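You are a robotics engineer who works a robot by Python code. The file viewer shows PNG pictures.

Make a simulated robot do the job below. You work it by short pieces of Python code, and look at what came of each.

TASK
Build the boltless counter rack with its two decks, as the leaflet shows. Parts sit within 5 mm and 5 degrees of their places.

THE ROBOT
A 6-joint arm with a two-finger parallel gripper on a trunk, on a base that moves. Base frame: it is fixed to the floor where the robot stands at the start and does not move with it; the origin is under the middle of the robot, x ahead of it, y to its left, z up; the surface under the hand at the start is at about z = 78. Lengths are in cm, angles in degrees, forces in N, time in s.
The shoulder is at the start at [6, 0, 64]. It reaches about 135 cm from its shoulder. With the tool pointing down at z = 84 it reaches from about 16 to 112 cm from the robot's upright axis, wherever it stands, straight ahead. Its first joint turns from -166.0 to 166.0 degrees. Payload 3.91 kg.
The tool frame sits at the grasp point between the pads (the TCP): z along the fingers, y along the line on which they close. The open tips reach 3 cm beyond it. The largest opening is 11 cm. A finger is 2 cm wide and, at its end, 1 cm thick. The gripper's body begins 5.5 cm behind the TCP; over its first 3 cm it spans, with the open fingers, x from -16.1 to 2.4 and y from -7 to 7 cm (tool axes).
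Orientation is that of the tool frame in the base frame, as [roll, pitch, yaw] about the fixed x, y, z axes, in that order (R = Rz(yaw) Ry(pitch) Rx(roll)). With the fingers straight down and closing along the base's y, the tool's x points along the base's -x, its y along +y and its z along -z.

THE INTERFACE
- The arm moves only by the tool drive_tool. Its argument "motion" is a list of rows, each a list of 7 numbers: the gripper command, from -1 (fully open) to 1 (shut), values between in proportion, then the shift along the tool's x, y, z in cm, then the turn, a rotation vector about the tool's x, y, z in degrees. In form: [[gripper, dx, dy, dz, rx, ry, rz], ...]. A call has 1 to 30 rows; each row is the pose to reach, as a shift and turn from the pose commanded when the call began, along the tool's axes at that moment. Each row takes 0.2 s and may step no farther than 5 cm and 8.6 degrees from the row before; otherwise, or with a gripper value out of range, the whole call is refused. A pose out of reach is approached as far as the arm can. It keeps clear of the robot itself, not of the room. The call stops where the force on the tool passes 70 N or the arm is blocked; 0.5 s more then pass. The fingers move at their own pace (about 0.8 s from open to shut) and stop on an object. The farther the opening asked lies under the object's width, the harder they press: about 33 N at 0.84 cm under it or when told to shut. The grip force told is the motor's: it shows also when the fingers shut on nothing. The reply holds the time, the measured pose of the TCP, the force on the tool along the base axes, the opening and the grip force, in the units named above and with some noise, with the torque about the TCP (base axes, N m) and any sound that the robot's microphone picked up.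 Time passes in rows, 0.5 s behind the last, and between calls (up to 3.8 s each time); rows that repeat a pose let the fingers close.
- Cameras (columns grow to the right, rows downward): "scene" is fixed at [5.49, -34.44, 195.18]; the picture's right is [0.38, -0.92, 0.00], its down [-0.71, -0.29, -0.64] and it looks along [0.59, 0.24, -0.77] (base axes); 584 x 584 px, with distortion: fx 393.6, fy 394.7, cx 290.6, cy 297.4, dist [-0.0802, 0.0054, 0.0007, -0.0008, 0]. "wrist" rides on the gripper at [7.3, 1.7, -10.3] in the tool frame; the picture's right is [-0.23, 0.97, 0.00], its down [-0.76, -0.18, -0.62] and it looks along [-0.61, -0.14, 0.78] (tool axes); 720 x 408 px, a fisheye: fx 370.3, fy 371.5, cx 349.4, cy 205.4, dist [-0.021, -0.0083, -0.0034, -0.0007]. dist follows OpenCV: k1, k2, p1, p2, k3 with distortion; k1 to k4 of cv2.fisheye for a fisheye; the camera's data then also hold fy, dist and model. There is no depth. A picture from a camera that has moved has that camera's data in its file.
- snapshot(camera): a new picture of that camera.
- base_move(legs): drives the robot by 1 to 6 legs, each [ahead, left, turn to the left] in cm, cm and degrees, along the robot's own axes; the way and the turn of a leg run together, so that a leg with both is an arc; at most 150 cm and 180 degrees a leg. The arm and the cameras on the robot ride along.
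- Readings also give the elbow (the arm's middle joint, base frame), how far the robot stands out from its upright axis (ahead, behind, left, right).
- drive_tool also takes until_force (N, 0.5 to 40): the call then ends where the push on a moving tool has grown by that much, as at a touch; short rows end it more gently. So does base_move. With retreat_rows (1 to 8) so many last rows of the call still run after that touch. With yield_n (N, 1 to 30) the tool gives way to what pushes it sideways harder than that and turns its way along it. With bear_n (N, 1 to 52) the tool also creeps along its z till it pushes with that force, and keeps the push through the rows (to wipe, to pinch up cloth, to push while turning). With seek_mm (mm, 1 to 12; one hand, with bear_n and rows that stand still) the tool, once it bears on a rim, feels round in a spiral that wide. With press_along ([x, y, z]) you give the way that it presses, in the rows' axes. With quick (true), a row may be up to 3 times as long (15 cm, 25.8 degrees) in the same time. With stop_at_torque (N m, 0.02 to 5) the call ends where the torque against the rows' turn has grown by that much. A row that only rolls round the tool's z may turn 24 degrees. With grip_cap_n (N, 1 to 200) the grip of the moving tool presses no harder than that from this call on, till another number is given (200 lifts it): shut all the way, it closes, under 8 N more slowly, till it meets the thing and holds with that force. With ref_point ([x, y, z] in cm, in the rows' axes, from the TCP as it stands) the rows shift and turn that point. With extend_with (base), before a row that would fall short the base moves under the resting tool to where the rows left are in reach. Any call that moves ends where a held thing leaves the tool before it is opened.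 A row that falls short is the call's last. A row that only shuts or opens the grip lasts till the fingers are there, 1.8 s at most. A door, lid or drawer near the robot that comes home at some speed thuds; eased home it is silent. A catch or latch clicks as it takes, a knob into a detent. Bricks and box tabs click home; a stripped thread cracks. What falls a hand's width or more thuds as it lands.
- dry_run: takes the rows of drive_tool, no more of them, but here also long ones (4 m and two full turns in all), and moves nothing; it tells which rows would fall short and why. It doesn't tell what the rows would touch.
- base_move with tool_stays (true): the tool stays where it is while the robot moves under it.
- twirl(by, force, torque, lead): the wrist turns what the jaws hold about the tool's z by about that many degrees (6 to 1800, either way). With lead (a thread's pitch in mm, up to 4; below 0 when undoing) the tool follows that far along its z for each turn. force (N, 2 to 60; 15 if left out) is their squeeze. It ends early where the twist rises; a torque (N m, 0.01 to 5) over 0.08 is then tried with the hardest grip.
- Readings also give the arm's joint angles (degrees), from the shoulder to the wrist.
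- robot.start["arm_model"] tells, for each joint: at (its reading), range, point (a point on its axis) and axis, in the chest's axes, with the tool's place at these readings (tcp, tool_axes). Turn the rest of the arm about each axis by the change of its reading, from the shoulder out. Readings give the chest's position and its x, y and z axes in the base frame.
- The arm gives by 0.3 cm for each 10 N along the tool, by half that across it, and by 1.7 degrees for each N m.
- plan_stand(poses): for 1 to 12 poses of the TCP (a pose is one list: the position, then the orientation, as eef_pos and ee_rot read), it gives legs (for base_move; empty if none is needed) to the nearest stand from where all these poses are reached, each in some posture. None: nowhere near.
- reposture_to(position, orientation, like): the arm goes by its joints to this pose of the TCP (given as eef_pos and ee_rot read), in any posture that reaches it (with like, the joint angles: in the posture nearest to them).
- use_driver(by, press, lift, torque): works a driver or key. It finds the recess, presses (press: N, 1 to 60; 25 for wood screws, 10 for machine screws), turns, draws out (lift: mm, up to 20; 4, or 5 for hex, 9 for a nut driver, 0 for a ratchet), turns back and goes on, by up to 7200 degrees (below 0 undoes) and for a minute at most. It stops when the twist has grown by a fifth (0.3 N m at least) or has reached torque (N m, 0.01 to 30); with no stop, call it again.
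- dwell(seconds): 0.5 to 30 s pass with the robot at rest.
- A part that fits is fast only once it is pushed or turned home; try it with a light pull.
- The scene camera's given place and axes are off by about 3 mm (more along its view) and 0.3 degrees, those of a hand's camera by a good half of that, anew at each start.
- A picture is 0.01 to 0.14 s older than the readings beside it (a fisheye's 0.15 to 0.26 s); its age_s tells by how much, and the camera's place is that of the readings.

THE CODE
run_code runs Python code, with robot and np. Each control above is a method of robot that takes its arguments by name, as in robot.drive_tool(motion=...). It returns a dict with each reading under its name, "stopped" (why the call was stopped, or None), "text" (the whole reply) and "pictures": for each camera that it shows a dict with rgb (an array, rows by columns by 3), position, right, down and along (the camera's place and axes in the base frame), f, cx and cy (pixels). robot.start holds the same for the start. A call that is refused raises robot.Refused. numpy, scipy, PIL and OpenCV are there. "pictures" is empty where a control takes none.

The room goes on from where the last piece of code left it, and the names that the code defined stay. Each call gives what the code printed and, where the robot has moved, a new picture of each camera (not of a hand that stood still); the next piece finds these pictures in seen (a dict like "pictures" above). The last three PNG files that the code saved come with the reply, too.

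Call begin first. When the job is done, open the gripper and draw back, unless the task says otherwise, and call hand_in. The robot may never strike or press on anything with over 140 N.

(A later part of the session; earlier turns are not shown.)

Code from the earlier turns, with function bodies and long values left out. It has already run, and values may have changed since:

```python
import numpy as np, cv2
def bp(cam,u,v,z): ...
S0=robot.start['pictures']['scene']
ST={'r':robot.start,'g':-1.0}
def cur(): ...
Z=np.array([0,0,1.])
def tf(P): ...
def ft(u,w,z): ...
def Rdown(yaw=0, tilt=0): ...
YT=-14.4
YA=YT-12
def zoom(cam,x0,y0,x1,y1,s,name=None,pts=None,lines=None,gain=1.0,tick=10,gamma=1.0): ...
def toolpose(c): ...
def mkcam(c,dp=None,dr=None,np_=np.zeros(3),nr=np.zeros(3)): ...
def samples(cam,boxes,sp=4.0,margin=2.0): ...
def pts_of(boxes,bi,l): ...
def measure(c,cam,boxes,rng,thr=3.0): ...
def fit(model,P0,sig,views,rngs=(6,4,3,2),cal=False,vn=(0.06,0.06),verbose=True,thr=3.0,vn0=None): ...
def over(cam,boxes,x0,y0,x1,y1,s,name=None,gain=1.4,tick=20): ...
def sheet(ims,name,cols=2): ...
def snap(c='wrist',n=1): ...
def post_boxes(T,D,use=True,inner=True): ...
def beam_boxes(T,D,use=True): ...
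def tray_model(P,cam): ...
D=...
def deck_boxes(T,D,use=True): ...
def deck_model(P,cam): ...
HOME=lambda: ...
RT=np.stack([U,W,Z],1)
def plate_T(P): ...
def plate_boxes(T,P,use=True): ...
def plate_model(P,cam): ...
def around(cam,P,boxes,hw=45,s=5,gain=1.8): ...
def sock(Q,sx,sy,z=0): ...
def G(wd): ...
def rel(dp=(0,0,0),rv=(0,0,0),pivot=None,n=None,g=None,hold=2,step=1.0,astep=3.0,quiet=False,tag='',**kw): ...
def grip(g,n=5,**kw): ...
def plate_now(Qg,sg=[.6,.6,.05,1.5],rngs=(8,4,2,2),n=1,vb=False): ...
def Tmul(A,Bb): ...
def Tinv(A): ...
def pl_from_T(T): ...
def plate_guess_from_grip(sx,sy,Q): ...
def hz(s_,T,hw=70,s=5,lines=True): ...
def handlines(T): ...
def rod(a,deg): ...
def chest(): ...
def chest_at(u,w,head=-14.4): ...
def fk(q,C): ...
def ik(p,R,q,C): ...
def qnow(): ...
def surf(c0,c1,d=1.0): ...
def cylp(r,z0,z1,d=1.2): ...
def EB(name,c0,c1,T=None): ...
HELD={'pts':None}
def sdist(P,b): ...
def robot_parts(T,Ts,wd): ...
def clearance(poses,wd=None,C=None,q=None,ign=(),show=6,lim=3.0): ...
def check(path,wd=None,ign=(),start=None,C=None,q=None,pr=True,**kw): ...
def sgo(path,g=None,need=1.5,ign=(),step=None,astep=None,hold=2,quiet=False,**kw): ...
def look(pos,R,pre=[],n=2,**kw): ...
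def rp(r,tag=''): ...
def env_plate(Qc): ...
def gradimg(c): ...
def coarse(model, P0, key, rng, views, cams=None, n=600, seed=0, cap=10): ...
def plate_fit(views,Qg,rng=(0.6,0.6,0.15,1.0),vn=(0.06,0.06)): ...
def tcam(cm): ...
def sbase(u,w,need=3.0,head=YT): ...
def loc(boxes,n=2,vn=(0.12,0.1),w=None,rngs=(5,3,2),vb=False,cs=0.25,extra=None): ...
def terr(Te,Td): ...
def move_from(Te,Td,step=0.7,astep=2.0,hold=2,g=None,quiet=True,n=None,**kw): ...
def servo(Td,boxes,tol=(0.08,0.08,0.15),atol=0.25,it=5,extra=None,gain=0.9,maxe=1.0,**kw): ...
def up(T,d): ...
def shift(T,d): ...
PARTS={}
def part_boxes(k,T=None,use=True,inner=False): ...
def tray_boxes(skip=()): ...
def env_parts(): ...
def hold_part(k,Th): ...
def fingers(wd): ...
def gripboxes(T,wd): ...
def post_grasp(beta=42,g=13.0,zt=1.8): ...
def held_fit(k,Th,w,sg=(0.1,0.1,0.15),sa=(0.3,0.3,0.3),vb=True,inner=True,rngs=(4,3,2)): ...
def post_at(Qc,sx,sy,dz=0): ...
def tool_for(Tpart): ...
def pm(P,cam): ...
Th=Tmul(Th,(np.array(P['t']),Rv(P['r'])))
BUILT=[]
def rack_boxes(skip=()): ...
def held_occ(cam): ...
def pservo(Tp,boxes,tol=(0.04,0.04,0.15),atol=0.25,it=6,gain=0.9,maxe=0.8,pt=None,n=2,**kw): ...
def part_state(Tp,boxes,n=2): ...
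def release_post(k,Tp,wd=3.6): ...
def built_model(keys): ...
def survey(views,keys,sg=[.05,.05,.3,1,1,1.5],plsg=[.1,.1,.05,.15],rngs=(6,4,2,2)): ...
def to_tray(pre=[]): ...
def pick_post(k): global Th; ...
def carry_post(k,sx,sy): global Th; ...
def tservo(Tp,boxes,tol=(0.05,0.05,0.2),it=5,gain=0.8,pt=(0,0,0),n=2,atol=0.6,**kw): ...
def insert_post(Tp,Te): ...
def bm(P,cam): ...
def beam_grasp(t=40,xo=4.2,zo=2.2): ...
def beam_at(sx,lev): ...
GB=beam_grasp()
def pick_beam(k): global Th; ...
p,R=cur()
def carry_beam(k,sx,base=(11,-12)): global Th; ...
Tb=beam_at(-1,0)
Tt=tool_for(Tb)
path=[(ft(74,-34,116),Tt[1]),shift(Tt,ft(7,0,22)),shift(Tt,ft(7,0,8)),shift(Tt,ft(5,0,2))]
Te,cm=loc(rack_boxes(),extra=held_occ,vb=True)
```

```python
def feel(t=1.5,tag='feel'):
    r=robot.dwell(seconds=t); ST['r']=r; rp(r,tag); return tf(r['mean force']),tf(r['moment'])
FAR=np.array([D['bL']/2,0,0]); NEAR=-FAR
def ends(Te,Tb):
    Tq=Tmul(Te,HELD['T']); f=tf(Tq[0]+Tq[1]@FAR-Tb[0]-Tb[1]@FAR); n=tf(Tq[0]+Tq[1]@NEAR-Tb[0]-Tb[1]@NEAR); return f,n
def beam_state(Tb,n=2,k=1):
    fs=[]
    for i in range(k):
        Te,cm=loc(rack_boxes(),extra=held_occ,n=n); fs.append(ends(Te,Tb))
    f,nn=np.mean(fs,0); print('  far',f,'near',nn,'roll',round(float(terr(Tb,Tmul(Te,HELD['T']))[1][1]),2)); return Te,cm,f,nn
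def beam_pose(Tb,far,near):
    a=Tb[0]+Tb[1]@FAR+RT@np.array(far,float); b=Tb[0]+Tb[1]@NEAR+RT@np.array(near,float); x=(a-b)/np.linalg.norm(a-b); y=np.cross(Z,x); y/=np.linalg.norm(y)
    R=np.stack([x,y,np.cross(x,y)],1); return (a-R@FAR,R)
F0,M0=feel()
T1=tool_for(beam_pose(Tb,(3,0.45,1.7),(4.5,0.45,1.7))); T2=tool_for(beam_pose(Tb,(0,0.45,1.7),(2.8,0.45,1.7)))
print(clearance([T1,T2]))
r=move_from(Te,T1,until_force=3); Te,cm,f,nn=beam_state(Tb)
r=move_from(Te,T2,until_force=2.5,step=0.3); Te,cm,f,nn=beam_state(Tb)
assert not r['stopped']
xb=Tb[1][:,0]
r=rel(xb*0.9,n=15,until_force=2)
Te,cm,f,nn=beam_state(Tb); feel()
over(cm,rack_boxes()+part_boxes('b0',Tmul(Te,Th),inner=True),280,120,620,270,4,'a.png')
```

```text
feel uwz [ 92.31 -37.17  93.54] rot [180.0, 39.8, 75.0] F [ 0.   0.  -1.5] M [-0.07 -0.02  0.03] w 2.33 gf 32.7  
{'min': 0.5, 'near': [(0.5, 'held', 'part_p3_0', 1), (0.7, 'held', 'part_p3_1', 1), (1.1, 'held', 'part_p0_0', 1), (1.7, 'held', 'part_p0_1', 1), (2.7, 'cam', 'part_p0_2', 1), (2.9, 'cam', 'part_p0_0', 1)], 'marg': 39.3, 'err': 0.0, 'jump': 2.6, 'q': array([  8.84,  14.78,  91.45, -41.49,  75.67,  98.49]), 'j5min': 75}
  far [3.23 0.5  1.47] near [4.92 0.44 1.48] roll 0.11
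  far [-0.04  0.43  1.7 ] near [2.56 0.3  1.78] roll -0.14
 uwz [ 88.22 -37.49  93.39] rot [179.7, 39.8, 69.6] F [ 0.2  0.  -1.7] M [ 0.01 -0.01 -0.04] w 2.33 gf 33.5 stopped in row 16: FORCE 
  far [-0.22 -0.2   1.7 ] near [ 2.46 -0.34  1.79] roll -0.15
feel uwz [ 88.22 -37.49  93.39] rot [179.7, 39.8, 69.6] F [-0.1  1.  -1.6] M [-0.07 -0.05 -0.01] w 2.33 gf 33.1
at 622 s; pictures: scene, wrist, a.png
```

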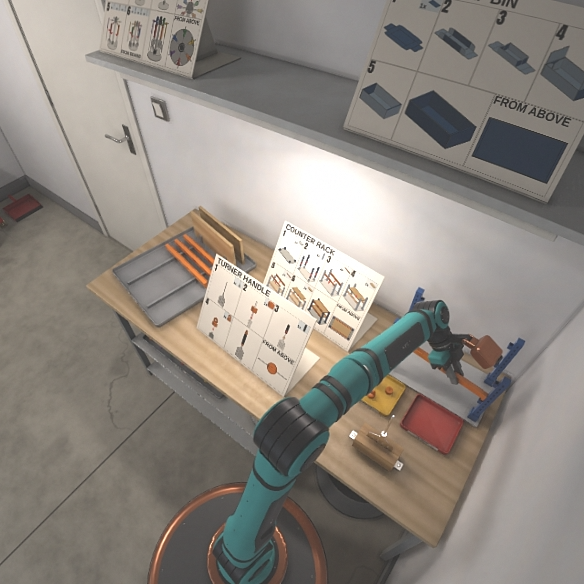

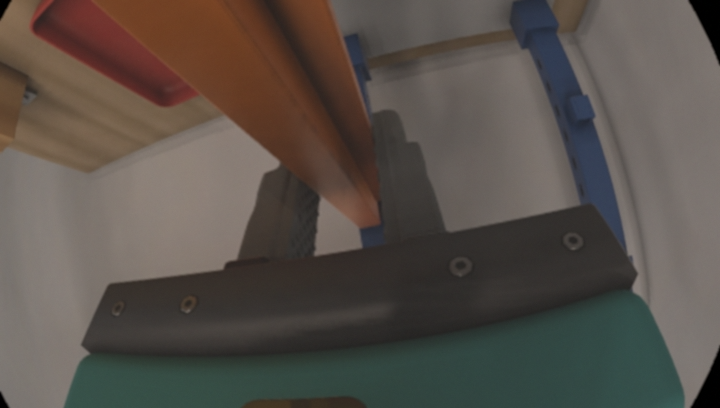

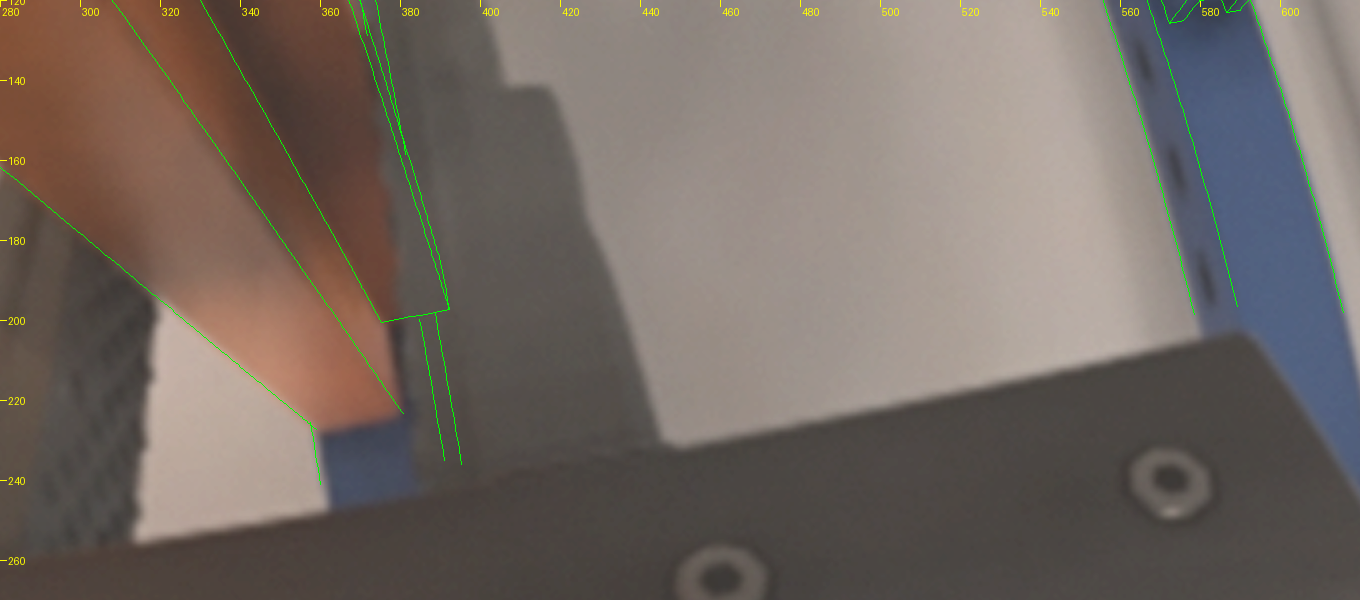

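```python
T3=tool_for(beam_pose(Tb,(0,-0.17,1.7),(0,-0.17,1.7)))
r=move_from(Te,T3,n=14,until_force=2.5,quiet=False)
Te,cm,f,nn=beam_state(Tb,k=2); feel()
s_=snap('scene',n=4)
over(cm,rack_boxes()+part_boxes('b0',Tmul(Te,Th),inner=True),280,120,620,270,4,'a.png')
zoom(s_,370,300,530,430,8,'b.png',gain=1.2,tick=20)
```

```text
uwz [ 87.35 -37.21  93.33] rot [-180.0, 39.9, 74.9] F [-0.3 -0.2 -1.4] M [-0.08  0.01  0.01] w 2.33 gf 32.8  
  far [-0.03 -0.21  1.68] near [ 0.09 -0.21  1.7 ] roll 0.13
feel uwz [ 87.35 -37.21  93.34] rot [-180.0, 39.9, 74.8] F [-0.3  0.6 -1.5] M [-0.02  0.01  0.  ] w 2.33 gf 33.1
at 627 s; pictures: scene, wrist, a.png, b.png
```

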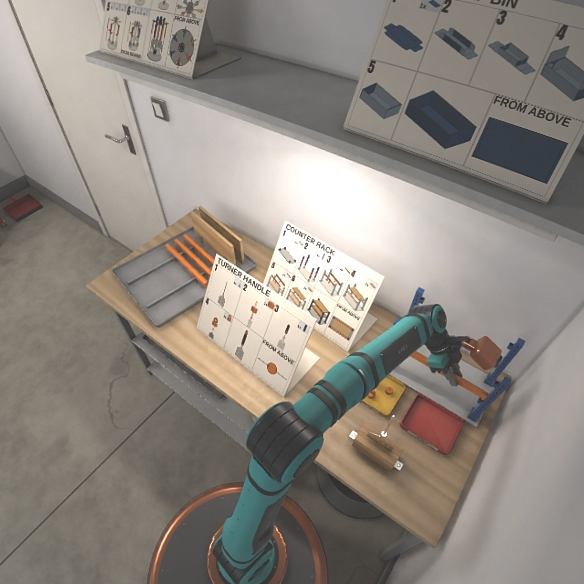

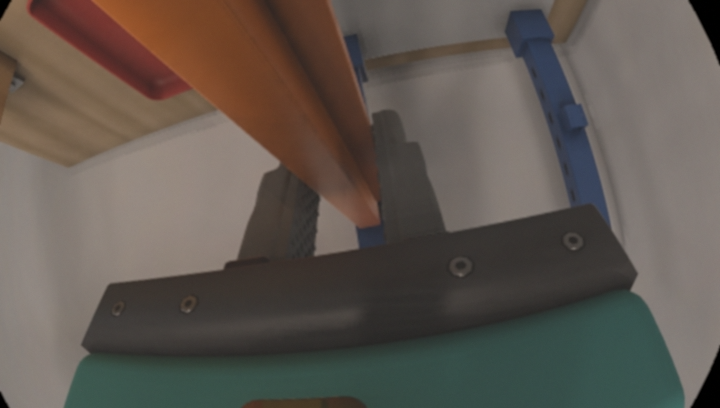

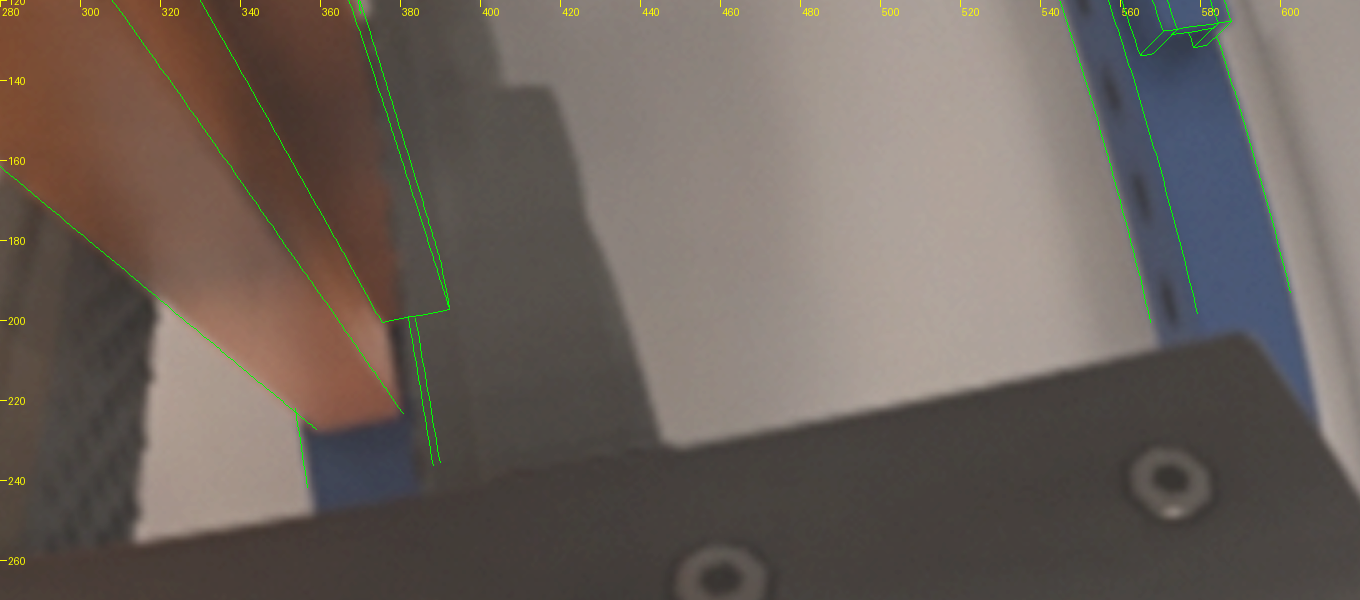

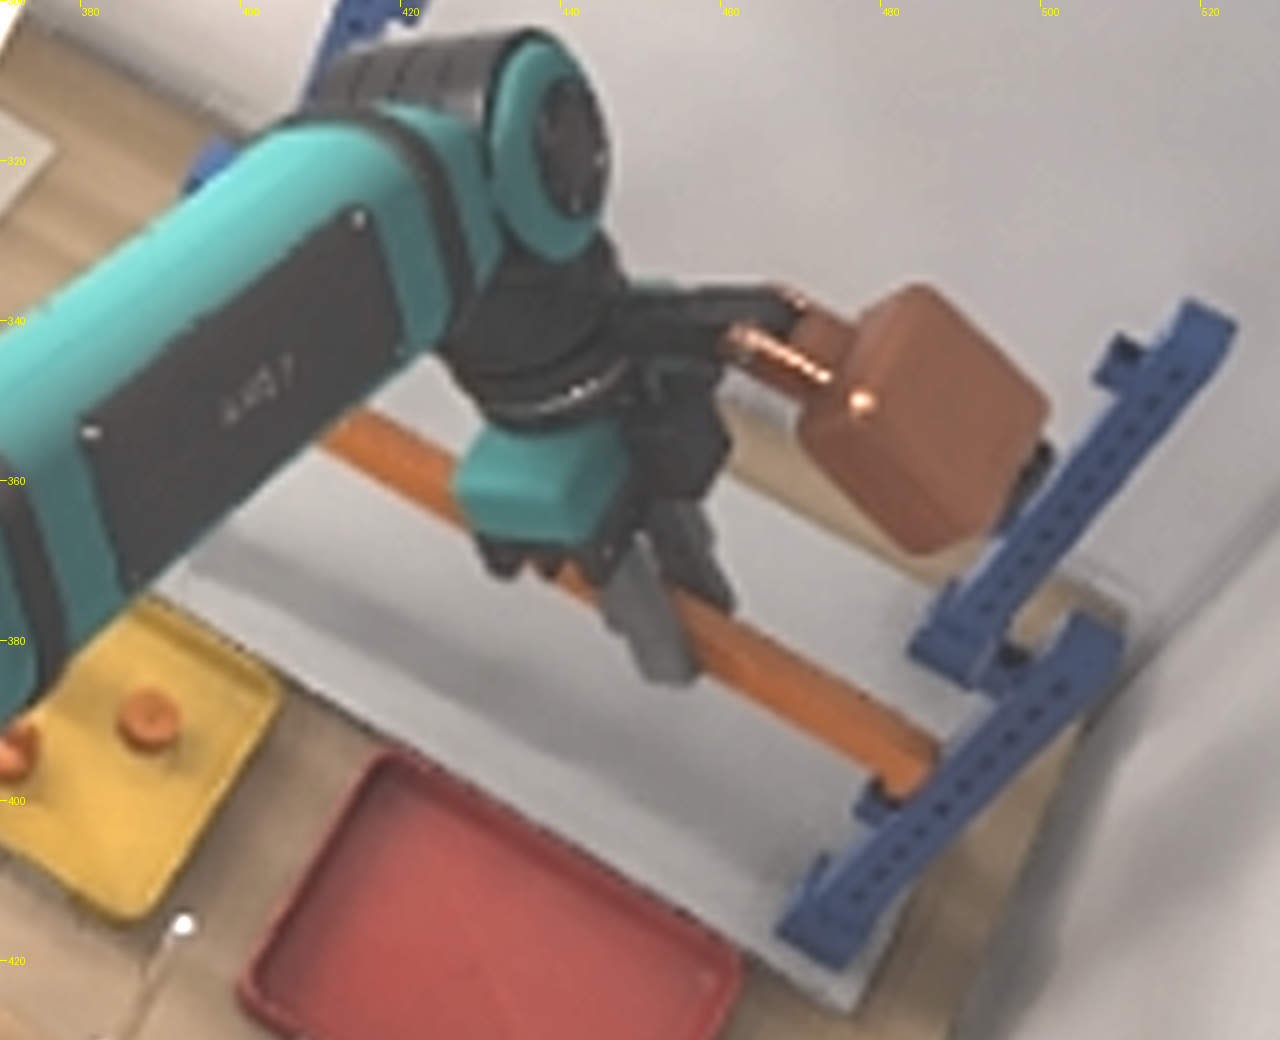

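```python
r=rel(ft(0,0.1,0),n=2,until_force=2.5)
Te,cm,f,nn=beam_state(Tb); feel()
over(cm,rack_boxes()+part_boxes('b0',Tmul(Te,Th),inner=True),300,170,440,270,7,'a.png')
r=rel([0,0,-1.3],n=16,until_force=3)
Te,cm,f,nn=beam_state(Tb); feel()
```

```text
uwz [ 87.39 -37.2   93.41] rot [-180.0, 39.9, 74.8] F [-0.   0.3 -1.7] M [-0.02  0.03  0.  ] w 2.33 gf 32.8  
  far [-0.07 -0.18  1.74] near [ 0.02 -0.18  1.8 ] roll 0.06
feel uwz [ 87.43 -37.12  93.36] rot [-180.0, 39.9, 74.8] F [-0.2 -0.  -1.6] M [-0.04 -0.    0.  ] w 2.33 gf 32.7  
 uwz [ 87.35 -37.22  91.92] rot [-180.0, 39.9, 74.9] F [-0.2  0.4 -1.4] M [-0.08 -0.02  0.03] w 2.33 gf 32.9  
  far [ 0.07 -0.22  0.29] near [ 0.06 -0.22  0.28] roll 0.05
feel uwz [ 87.33 -37.21  91.91] rot [-180.0, 39.9, 74.9] F [ 0.2  0.1 -1.5] M [-0.06  0.02  0.06] w 2.33 gf 32.8
at 635 s; pictures: scene, wrist, a.png
```

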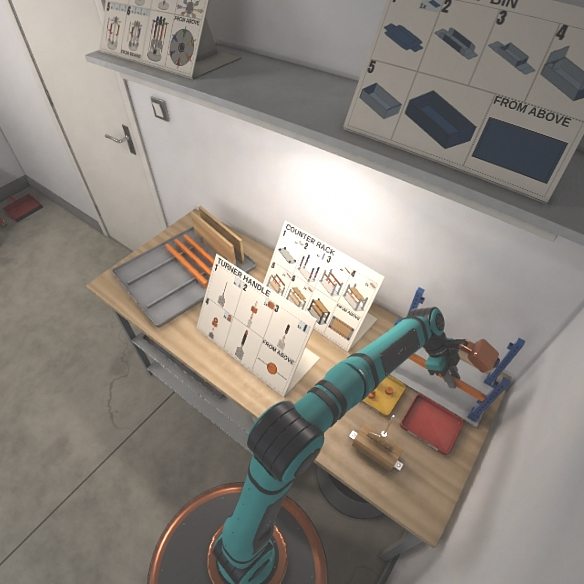

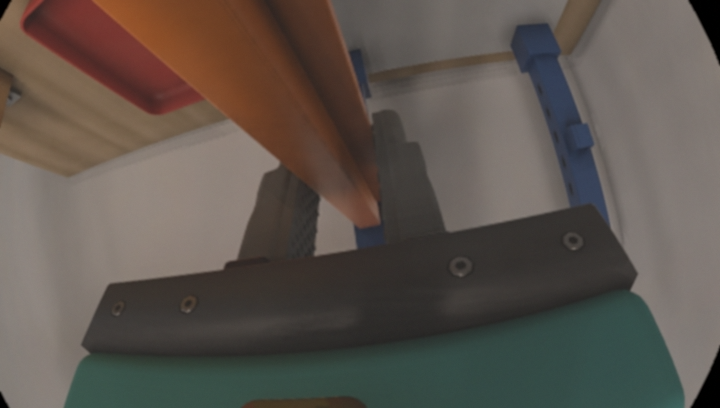

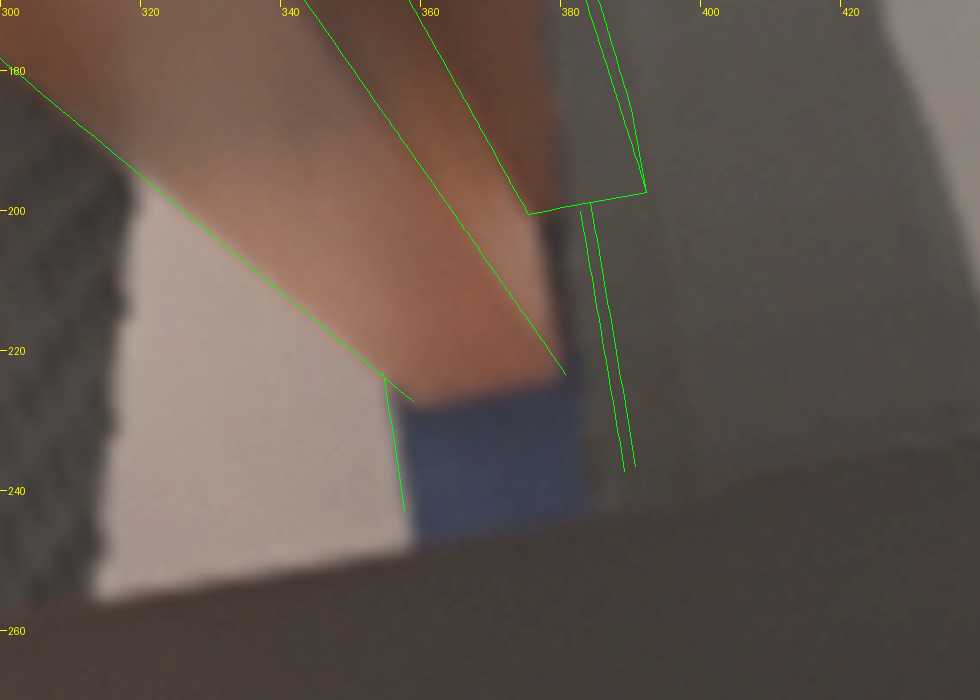

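```python
r=rel([0,0,-1.2],n=12,until_force=14)
Te,cm,f,nn=beam_state(Tb); feel()
Th2,_=held_fit('b0',Th,cm['raw'],sg=(.03,.05,.05),sa=(.5,.3,.2))
```

```text
uwz [ 87.38 -37.09  91.66] rot [180.0, 40.2, 74.8] F [0.1 1.5 1.7] M [-0.28  0.01  0.06] w 2.33 gf 33.1 stopped in row 11: FORCE 
  far [ 0.08 -0.    0.02] near [ 0.13 -0.   -0.06] roll 0.11
feel uwz [ 87.37 -37.18  91.6 ] rot [179.9, 40.2, 75.0] F [0.6 1.  1.6] M [-0.28 -0.05  0.06] w 2.33 gf 33.1  
n 57 med|r| 0.48 inl 0.72
   t [0.001, 0.007, 0.002] +- [0.03, 0.01, 0.02]
   r [0.102, -0.071, -0.041] +- [0.44, 0.11, 0.1]
at 639 s; pictures: scene, wrist
```

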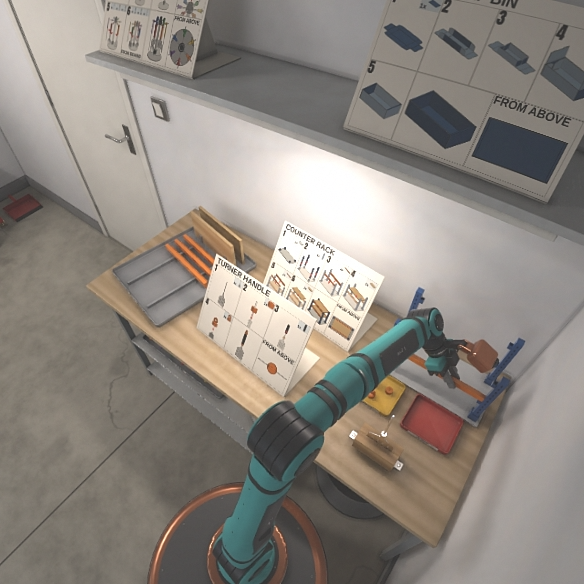

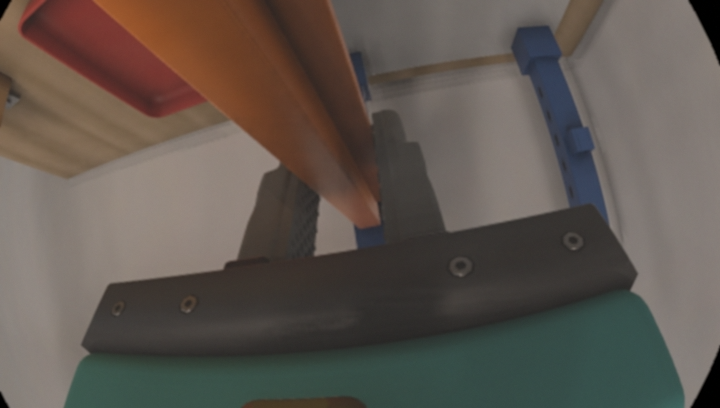

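```python
def release_beam(k,Tb,sx):
    grip(G(3.3),4)
    PARTS[k]=Tb; BUILT.append(k); hold_part(None,None)
    r=rel([0,0,3.6],step=0.5,until_force=4); assert not r['stopped']
    r=rel(ft(-sx*5,0,0.5),step=0.6,until_force=4); assert not r['stopped']
release_beam('b0',Tb,-1)
va=snap(n=2); p,R=cur()
sgo([(p+[0,0,18],R),(ft(80,-33,114),Rdown(YT-80,10)),(ft(76,-33,112),Rdown(YT,15))])
vb=look(ft(77,-33,99),Rdown(YT,20))
SGs={'p':[.03,.03,.1,.6,.6,1.0],'b':[.2,.2,.3,.6,2,.6],'d':[.3,.4,.4,1,2,1]}
P,cms,bx=survey([va,vb],['p0','p3','b0'],sg=SGs)
over(cms[1],bx,40,0,700,290,2.1,'a.png')
sheet([around(cms[1],Tb[0]+Tb[1]@e,bx,35,10,gain=1.6) for e in (FAR,NEAR)],'b.png')
```

```text
grip uwz [ 87.36 -37.26  91.51] rot [180.0, 40.1, 75.0] F [0.2 0.1 0.3] M [-0.02 -0.05 -0.01] w 3.36 gf 0.2  
 uwz [ 87.2  -37.22  95.15] rot [180.0, 40.1, 75.0] F [ 0.1 -0.4 -0. ] M [0.02 0.01 0.  ] w 3.36 gf 0.1  
 uwz [ 92.34 -37.3   95.73] rot [180.0, 40.1, 75.0] F [ 0.2  0.1 -0.1] M [ 0.01 -0.01 -0.03] w 3.36 gf 0.1  
 uwz [ 76.19 -32.78 112.01] rot [180.0, 15.2, 165.7] F [0.1 0.  0.4] M [ 0.03 -0.01  0.  ] w 3.36 gf 0.1  
n 777 med|r| 0.27 inl 0.85
   pl [94.515, -33.091, 79.009, -0.449] +- [0.03, 0.03, 0.03, 0.07]
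   p0 [-0.001, 0.005, 0.007, -0.238, 0.122, -0.033] +- [0.03, 0.03, 0.07, 0.3, 0.38, 0.8]
   p3 [-0.007, 0.001, 0.038, -0.291, 0.015, -0.403] +- [0.02, 0.03, 0.06, 0.21, 0.15, 0.66]
   b0 [0.0, 0.033, 0.034, 0.034, -1.444, 0.066] +- [0.03, 0.04, 0.03, 0.11, 0.67, 0.13]
at 656 s; pictures: scene, wrist, a.png, b.png
```

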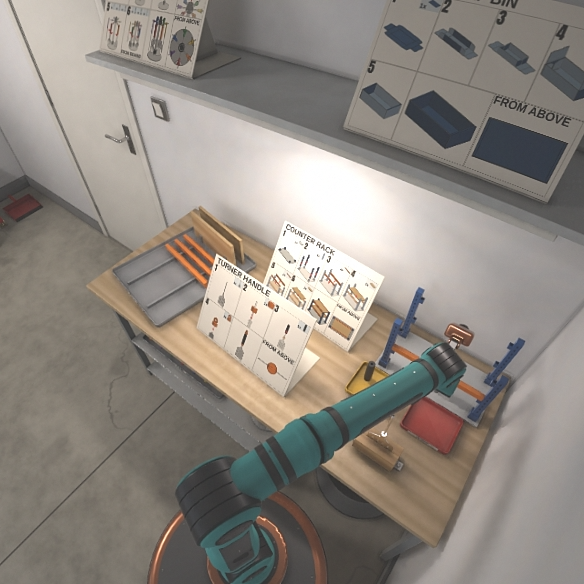

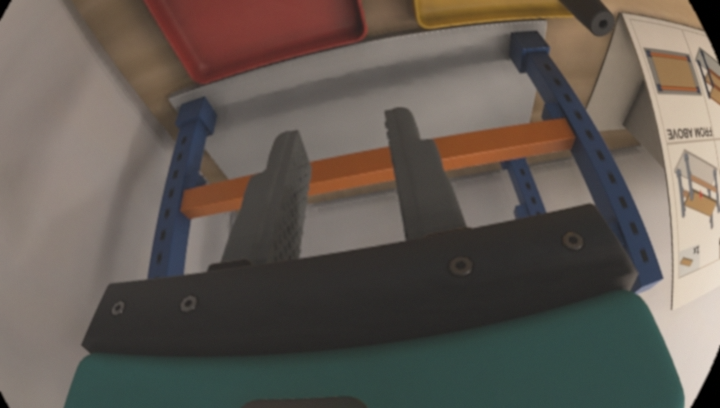

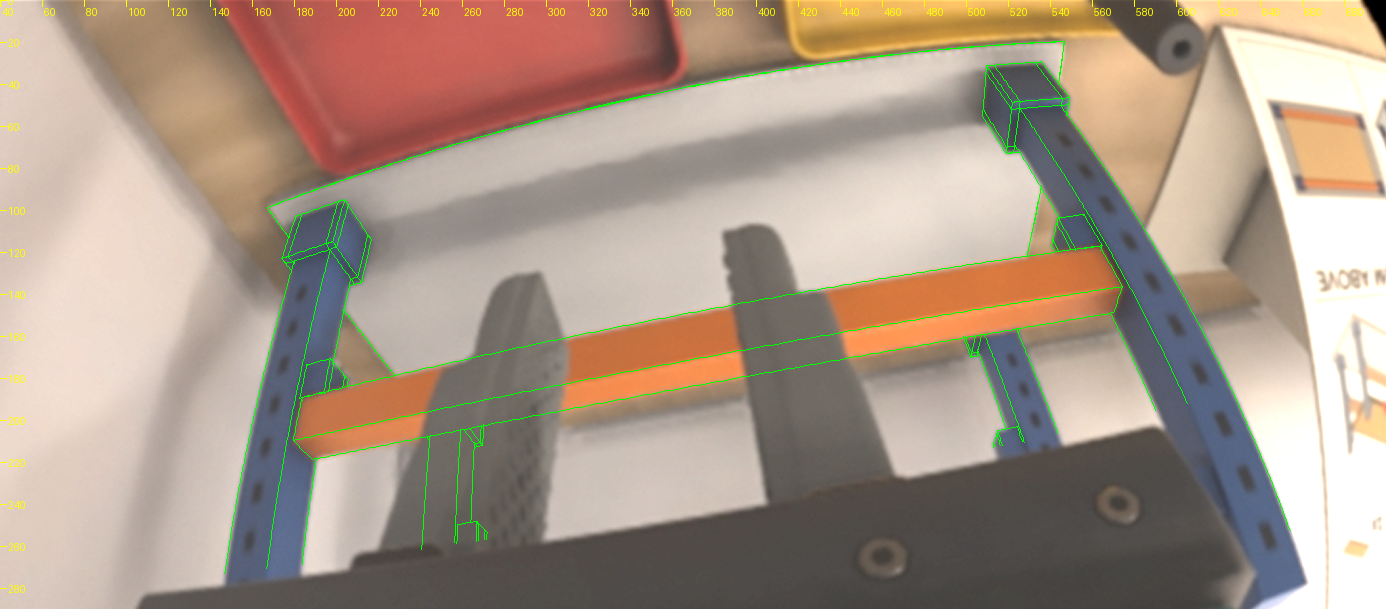

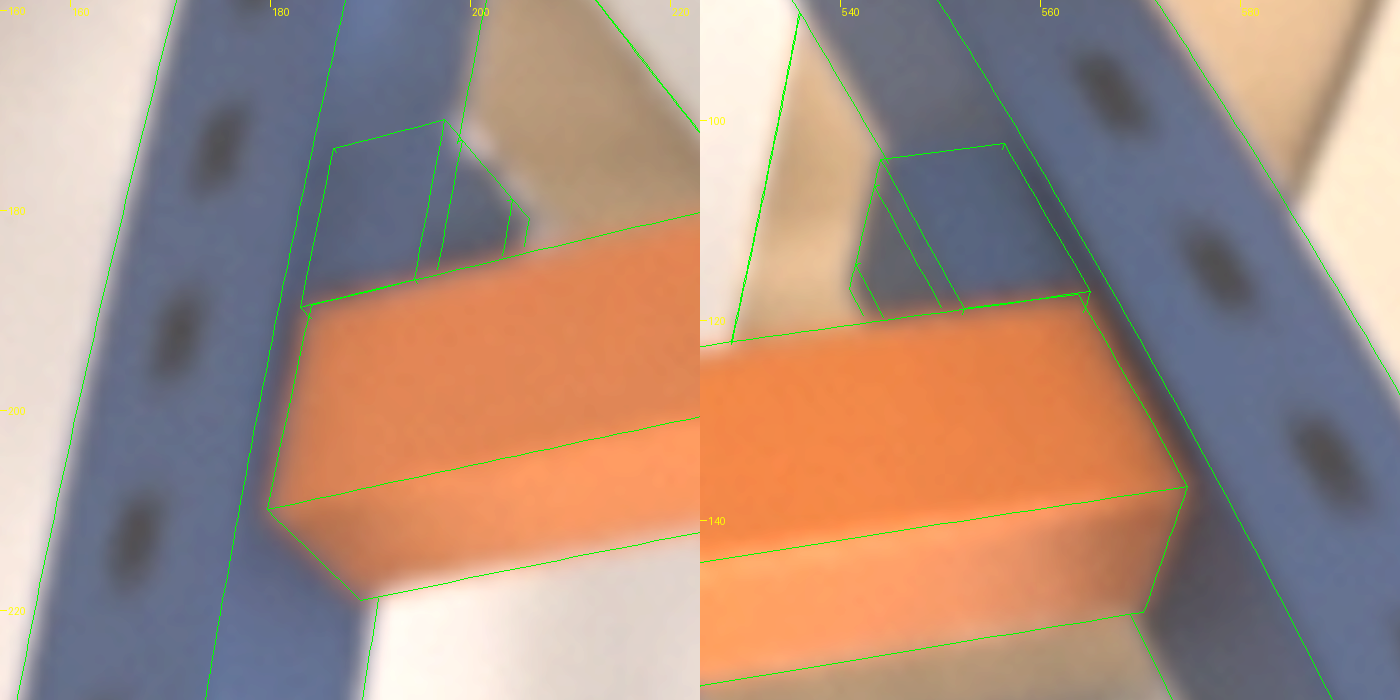

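```python
to_tray([(ft(76,-33,112),Rdown(YT,15))])
pick_beam('b1')
for b_ in [(11,-12),(13,-5),(13,0),(13,-19)]:
    for lev in(0,1):
        Tt=tool_for(beam_at(1,lev)); q0=qnow(); q0[0]=15; q0[3:]=[40,90,-90]
        print(b_,lev,clearance([shift(Tt,ft(-7.5,0,22-10*lev)),shift(Tt,ft(-7.5,0,6)),shift(Tt,ft(-7.5,0,1.6)),shift(Tt,ft(-4,0,1.6)),up(Tt,1.6),Tt],wd=3.2,q=q0,C=chest_at(*b_),show=5,ign=[('held','part')]))
```

```text
base uwz [ 59.03  58.69 119.96] rot [-179.9, 4.8, 120.8] F [0.7 0.3 0. ] M [-0.01 -0.04  0.01] w 3.36 gf 0.1  
  base at [ 8.55 60.85  0.  ] -14.9 tcp [ 59.03  58.69 119.96]
n 174 med|r| 0.28 inl 0.86
(array([-0.24,  0.18, -0.13]), array([ 0.05, -0.3 , -0.05]))
  servo err [ 0.06 -0.1   0.05] [-0.18  0.08  0.03]
 uwz [78.73 65.52 81.62] rot [179.5, 40.2, 63.9] F [ 0.2  0.2 -0.1] M [-0.01 -0.    0.  ] w 3.19 gf 0.1  
before grip (array([0.1 , 0.11, 0.3 ]), array([ 0.24,  0.36, -0.07]))
grip uwz [78.73 65.5  81.63] rot [179.5, 40.4, 63.8] F [-0.2 -0.2  0.5] M [-0.04 -0.02  0.  ] w 2.31 gf 32.9  
at grasp (array([0.11, 0.14, 0.36]), array([ 0.32,  0.33, -0.07]))
 uwz [78.8  65.76 84.73] rot [179.4, 40.5, 63.8] F [ 0.2 -0.2 -1.4] M [-0.07 -0.02  0.01] w 2.31 gf 33.4  
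n 61 med|r| 0.29 inl 0.87
   t [0.003, 0.062, -0.06] +- [0.05, 0.01, 0.02]
   r [0.555, -0.234, 0.046] +- [0.49, 0.12, 0.11]
(11, -12) 0 {'min': 1.4, 'near': [(1.4, 'body', 'backwall', 4), (1.4, 'elbow', 'tang', 5), (1.6, 'wrist', 'part_p2_0', 5), (1.9, 'wrist', 'backwall', 5), (2.5, 'cam', 'part_p2_2', 4)], 'marg': 4.6, 'err': 0.0, 'jump': 19.5, 'q': array([  19.47,   31.69,   68.4 ,   37.53,   94.12, -111.08]), 'j5min': 93}
(11, -12) 1 {'min': 1.0, 'near': [(1.0, 'elbow', 'tang', 4), (1.4, 'body', 'backwall', 4), (2.4, 'wrist', 'backwall', 5), (2.5, 'upper', 'tang', 4)], 'marg': 4.1, 'err': 0.0, 'jump': 8.7, 'q': array([  19.46,   31.78,   57.24,   38.56,  102.85, -104.19]), 'j5min': 102}
(13, -5) 0 {'min': 1.4, 'near': [(1.4, 'body', 'backwall', 4), (1.4, 'wrist', 'part_p2_0', 5), (1.8, 'wrist', 'backwall', 5), (2.3, 'elbow', 'tang', 5), (2.5, 'cam', 'part_p2_2', 4)], 'marg': 0.9, 'err': 0.0, 'jump': 19.9, 'q': array([  24.07,   32.52,   67.02,   36.42,   97.29, -114.4 ]), 'j5min': 96}
(13, -5) 1 {'min': 1.4, 'near': [(1.4, 'body', 'backwall', 4), (1.8, 'elbow', 'tang', 4), (2.2, 'wrist', 'backwall', 5)], 'marg': 0.4, 'err': 0.0, 'jump': 8.9, 'q': array([  24.07,   32.74,   55.64,   37.82,  106.2 , -107.52]), 'j5min': 105}
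(13, 0) 0 {'min': 1.3, 'near': [(1.3, 'wrist', 'part_p2_0', 5), (1.4, 'body', 'backwall', 4), (1.8, 'wrist', 'backwall', 5), (2.5, 'cam', 'part_p2_2', 4), (2.6, 'wrist', 'part_p2_2', 5)], 'marg': -2.4, 'err': 0.0, 'jump': 21.2, 'q': array([  26.9 ,   35.03,   62.83,   35.8 ,  100.3 , -115.67]), 'j5min': 99}
(13, 0) 1 {'min': 1.4, 'near': [(1.4, 'body', 'backwall', 4), (2.1, 'wrist', 'backwall', 5), (2.2, 'elbow', 'tang', 4)], 'marg': -3.0, 'err': 0.0, 'jump': 9.7, 'q': array([  26.89,   35.71,   50.64,   37.64,  109.52, -108.56]), 'j5min': 108}
(13, -19) 0 {'min': 1.4, 'near': [(1.4, 'body', 'backwall', 4), (1.6, 'wrist', 'part_p2_0', 5), (2.0, 'wrist', 'backwall', 5), (2.5, 'cam', 'part_p2_2', 4), (2.7, 'fingers', 'part_b0_1', 2)], 'marg': 9.3, 'err': 0.0, 'jump': 18.1, 'q': array([  15.5 ,   27.36,   75.36,   38.37,   89.66, -109.63]), 'j5min': 89}
(13, -19) 1 {'min': 1.4, 'near': [(1.4, 'body', 'backwall', 4), (2.5, 'wrist', 'backwall', 5)], 'marg': 8.8, 'err': 0.0, 'jump': 7.9, 'q': array([  15.49,   26.87,   65.1 ,   38.82,   98.06, -102.91]), 'j5min': 97}
at 683 s; pictures: scene, wrist, a.png
```

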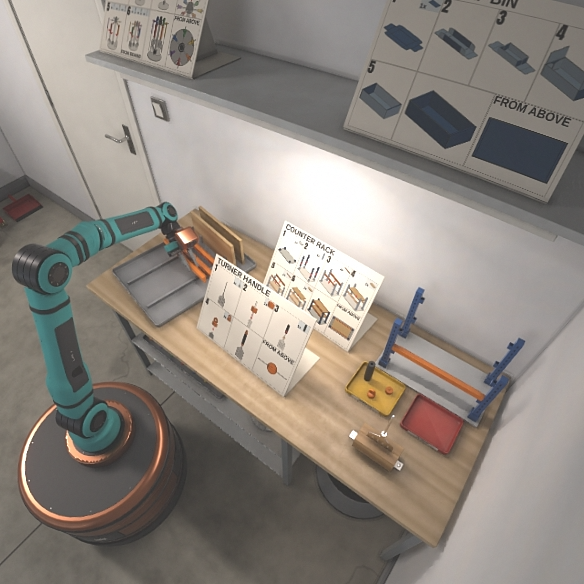

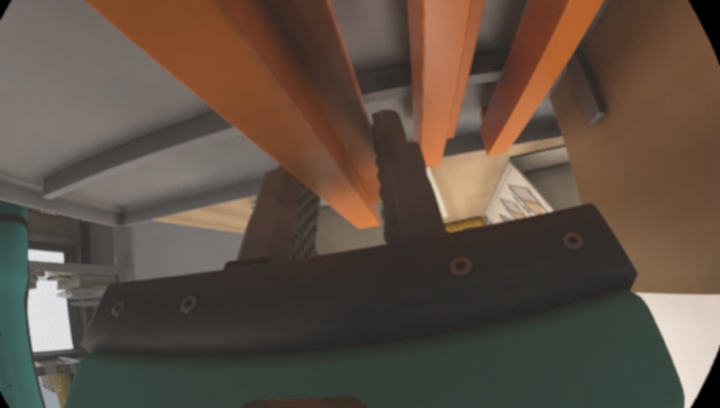

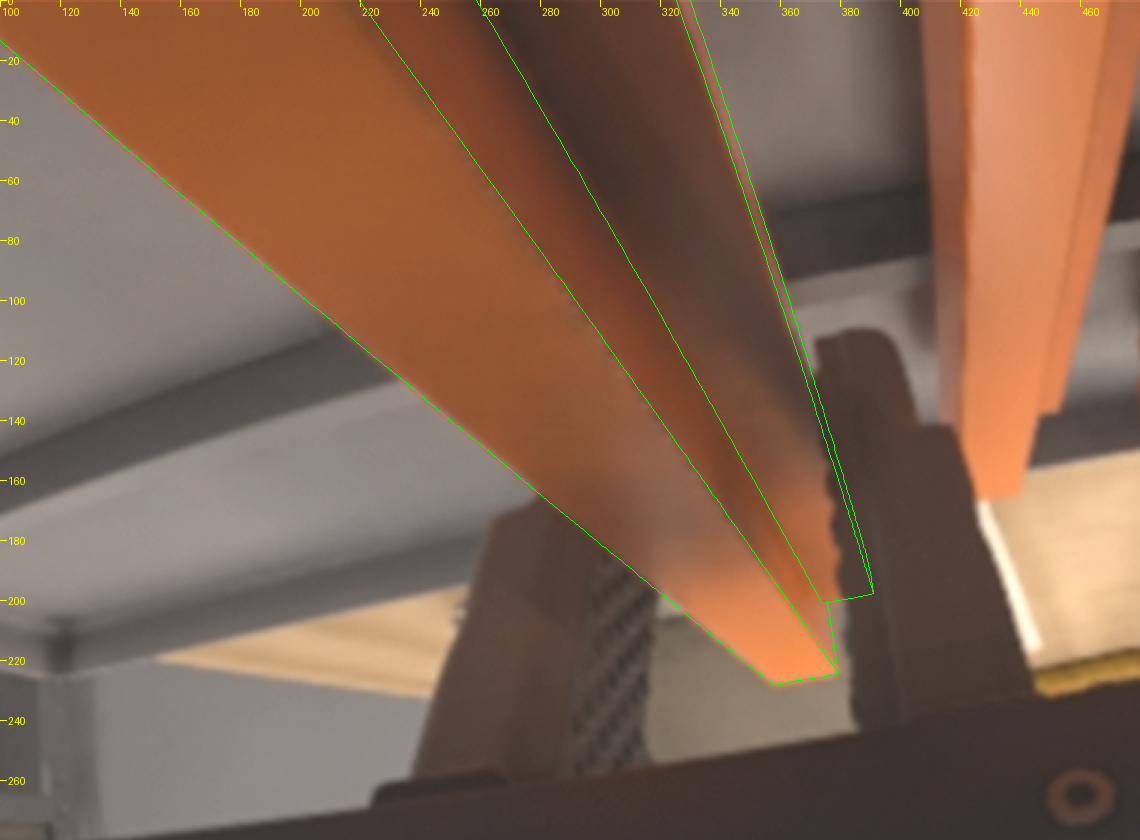

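```python
for z in(0,15,30,45): print(z,[tf(bp(S0,u,v,z))[:2] for u,v in [(316.5,470),(320,491),(335,509),(362,519),(382,514)]])
print(ST['r']['stands out'])
zoom(seen['scene'],270,430,430,560,7,'a.png',gain=2,tick=20)
```

```text
0 [array([65.6 , -8.87]), array([ 58.71, -15.61]), array([ 56.31, -25.51]), array([ 59.93, -37.63]), array([ 67.03, -43.92])]
15 [array([ 61.63, -10.65]), array([ 55.26, -16.87]), array([ 53.04, -26.01]), array([ 56.39, -37.19]), array([ 62.94, -43.01])]
30 [array([ 57.65, -12.43]), array([ 51.82, -18.13]), array([ 49.78, -26.51]), array([ 52.85, -36.76]), array([ 58.86, -42.09])]
45 [array([ 53.68, -14.2 ]), array([ 48.37, -19.39]), array([ 46.52, -27.  ]), array([ 49.31, -36.33]), array([ 54.77, -41.17])]
[79.2, 30.5, 30.5, 30.5]
at 683 s; pictures: a.png
```

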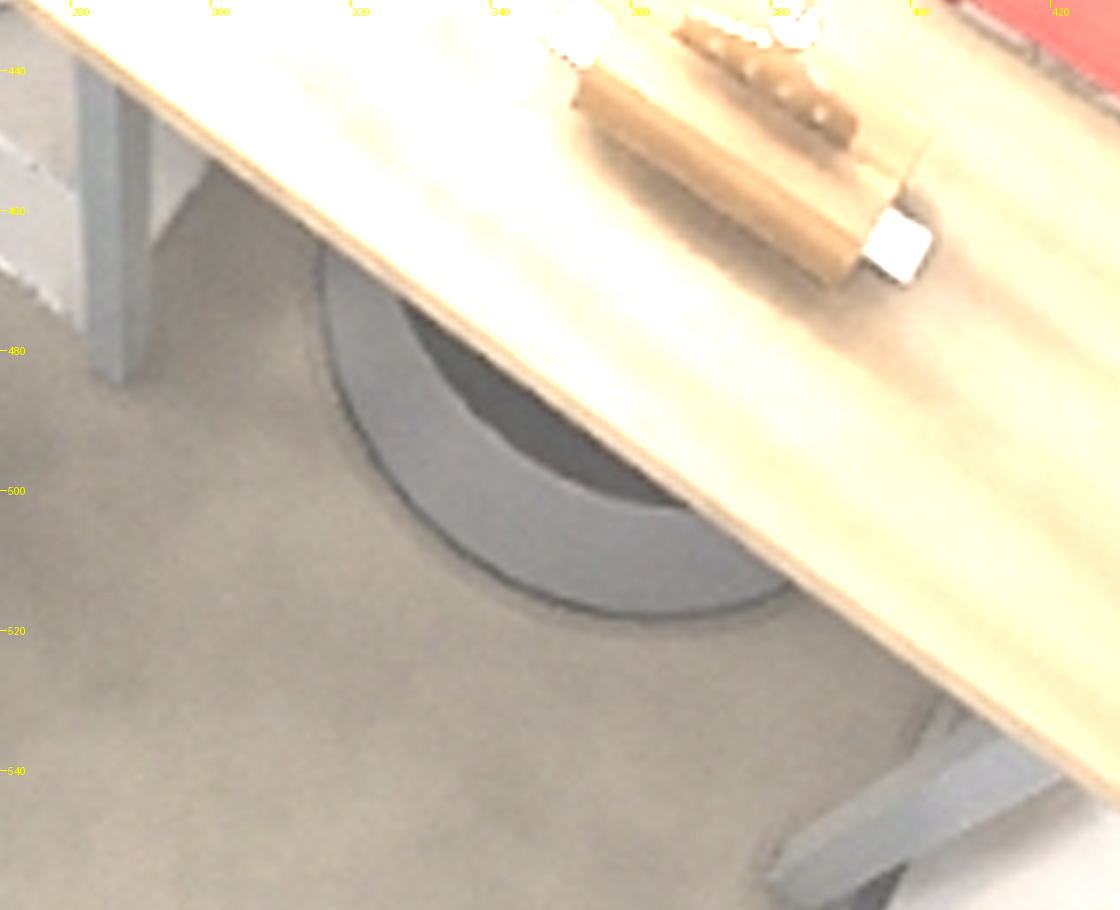

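```python
carry_beam('b1',1,base=(12.5,-18.5))
Tb=beam_at(1,0); Tt=tool_for(Tb)
path=[(ft(72,-28,114),Tt[1]),shift(Tt,ft(-7,0,20)),shift(Tt,ft(-7,0,8)),shift(Tt,ft(-5,0,2))]
print(check(path))
sgo(path)
Te,cm=loc(rack_boxes(),extra=held_occ,vb=True); print(terr(Te,path[-1]),terr(cur(),Te))
over(cm,rack_boxes()+part_boxes('b1',Tmul(Te,Th),inner=True),100,0,700,300,2.3,'a.png')
```

```text
uwz [ 62.25  67.84 117.97] rot [-180.0, 40.4, -104.8] F [ 0.3 -0.2 -1.5] M [ 0.07 -0.01  0.01] w 2.31 gf 33.6  
n 56 med|r| 0.28 inl 0.79
   t [0.001, 0.002, -0.018] +- [0.03, 0.01, 0.02]
   r [-0.02, 0.03, 0.079] +- [0.39, 0.11, 0.1]
base uwz [ 66.62 -13.24 118.05] rot [-180.0, 40.4, -104.8] F [-0.8  0.2 -1.9] M [0.07 0.02 0.02] w 2.31 gf 32.7  
  base at [ 12.56 -20.06   0.  ] -14.4 tcp [ 66.62 -13.24 118.05]
  chk n 31 {'min': 3.3, 'near': [], 'marg': 10.4, 'err': 0.0, 'jump': 2.7, 'q': array([  15.23,   22.02,   81.05,   38.45,   89.26, -109.84]), 'j5min': 89}
{'min': 3.3, 'near': [], 'marg': 10.4, 'err': 0.0, 'jump': 2.7, 'q': array([  15.23,   22.02,   81.05,   38.45,   89.26, -109.84]), 'j5min': 89}
 uwz [ 96.53 -28.78  93.49] rot [179.8, 40.1, -104.9] F [ 0.7  0.1 -2.3] M [0.06 0.04 0.  ] w 2.31 gf 32.6  
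n 141 med|r| 0.6 inl 0.62
(array([0.15, 0.38, 0.18]), array([ 0.16, -0.21, -0.14])) (array([-0.02, -0.36, -0.16]), array([-0.22, -0.08, -0.01]))
at 710 s; pictures: scene, wrist, a.png
```

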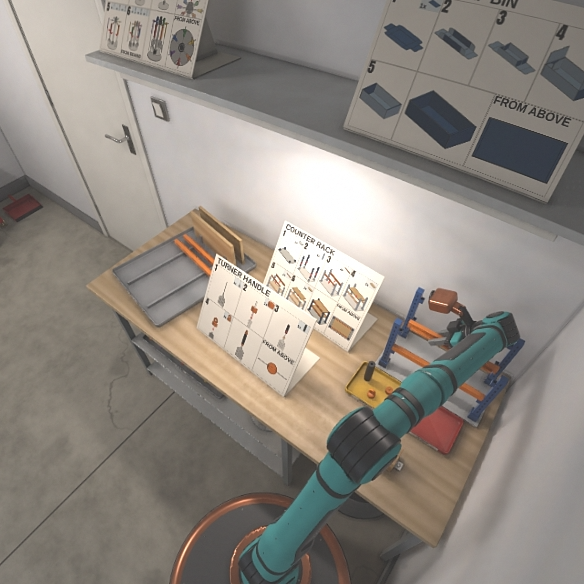

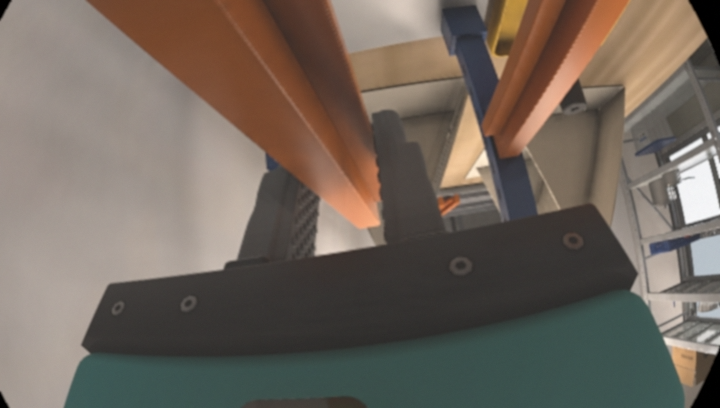

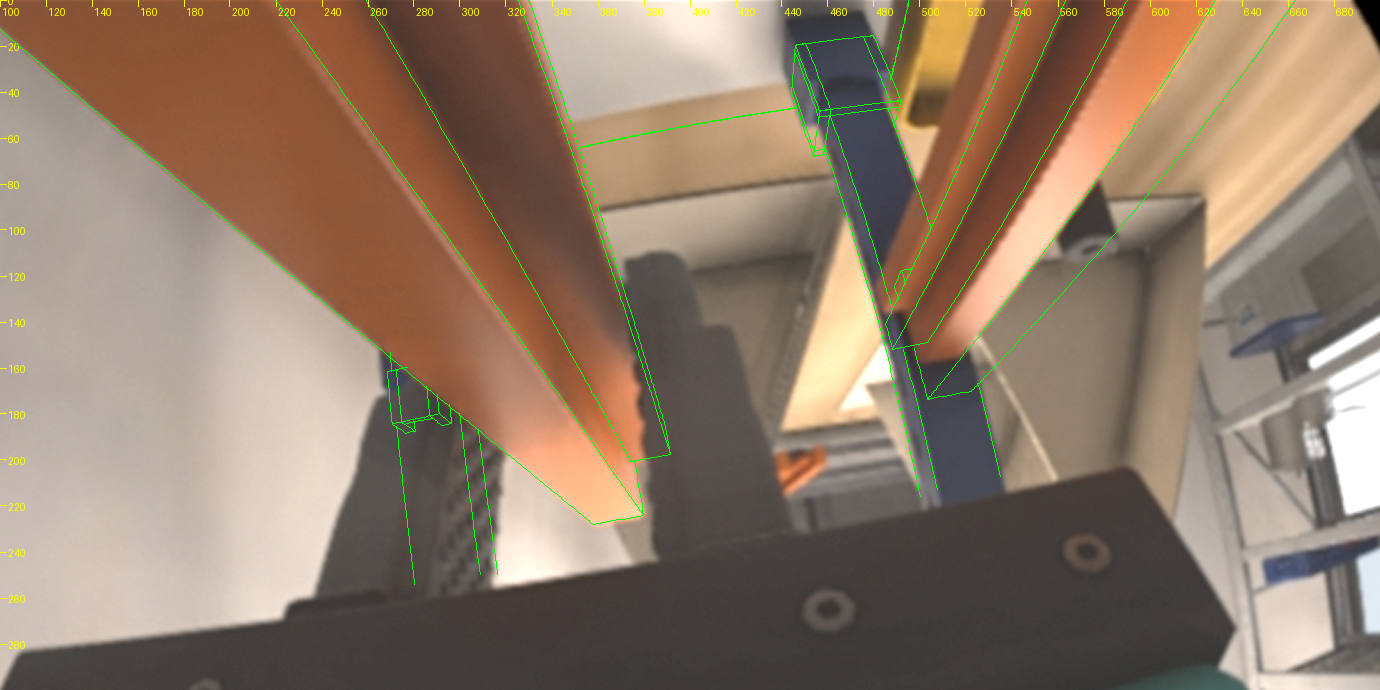

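```python
r=robot.dwell(seconds=1); ST['r']=r; print(r['text'])
w=snap(n=2); cm0=mkcam(w); s_=snap('scene',n=3)
bx=rack_boxes()+part_boxes('b1',Tmul(cm0['T'],Th),inner=True)
over(cm0,bx,100,0,700,300,2.3,'a.png')
I=over(s_,bx,370,270,540,430,8,None,gain=1.2); I.save('b.png')
T,Ts=fk(qnow(),chest()); print(tf(T[0]),tf(cur()[0]),tf(toolpose(w)[0]))
```

```text
clock: 710.8
eef_pos: [86.34, -51.87, 93.49]
ee_rot: [179.7, 40.1, -104.8]
ft_force: [1.2, 0.2, -1.5]
mean force: [-0.11, -0.13, -1.71]
moment: [0.08, 0.02, 0.0]
gripper_width: 2.31
grip_force: 33.6
joint angles: [15.3, 21.5, 0.0, 81.5, 38.3, 89.4, -110.0]
elbow: [35.69, -37.33, 117.53]
robot x, y, heading: [7.19, -22.53, -14.4]
stands out: [89.6, 30.5, 30.5, 30.5]
chest position: [13.36, -24.49, 63.92]
chest axes: [[0.9675, -0.2527, -0.0048], [0.2527, 0.9675, 0.001], [0.0044, -0.0021, 1.0]]
stops so far: 1, the hardest at 112 N
[ 96.51 -28.83  93.72] [ 96.53 -28.77  93.49] [ 96.73 -28.83  93.51]
at 711 s; pictures: scene, wrist, a.png, b.png
```

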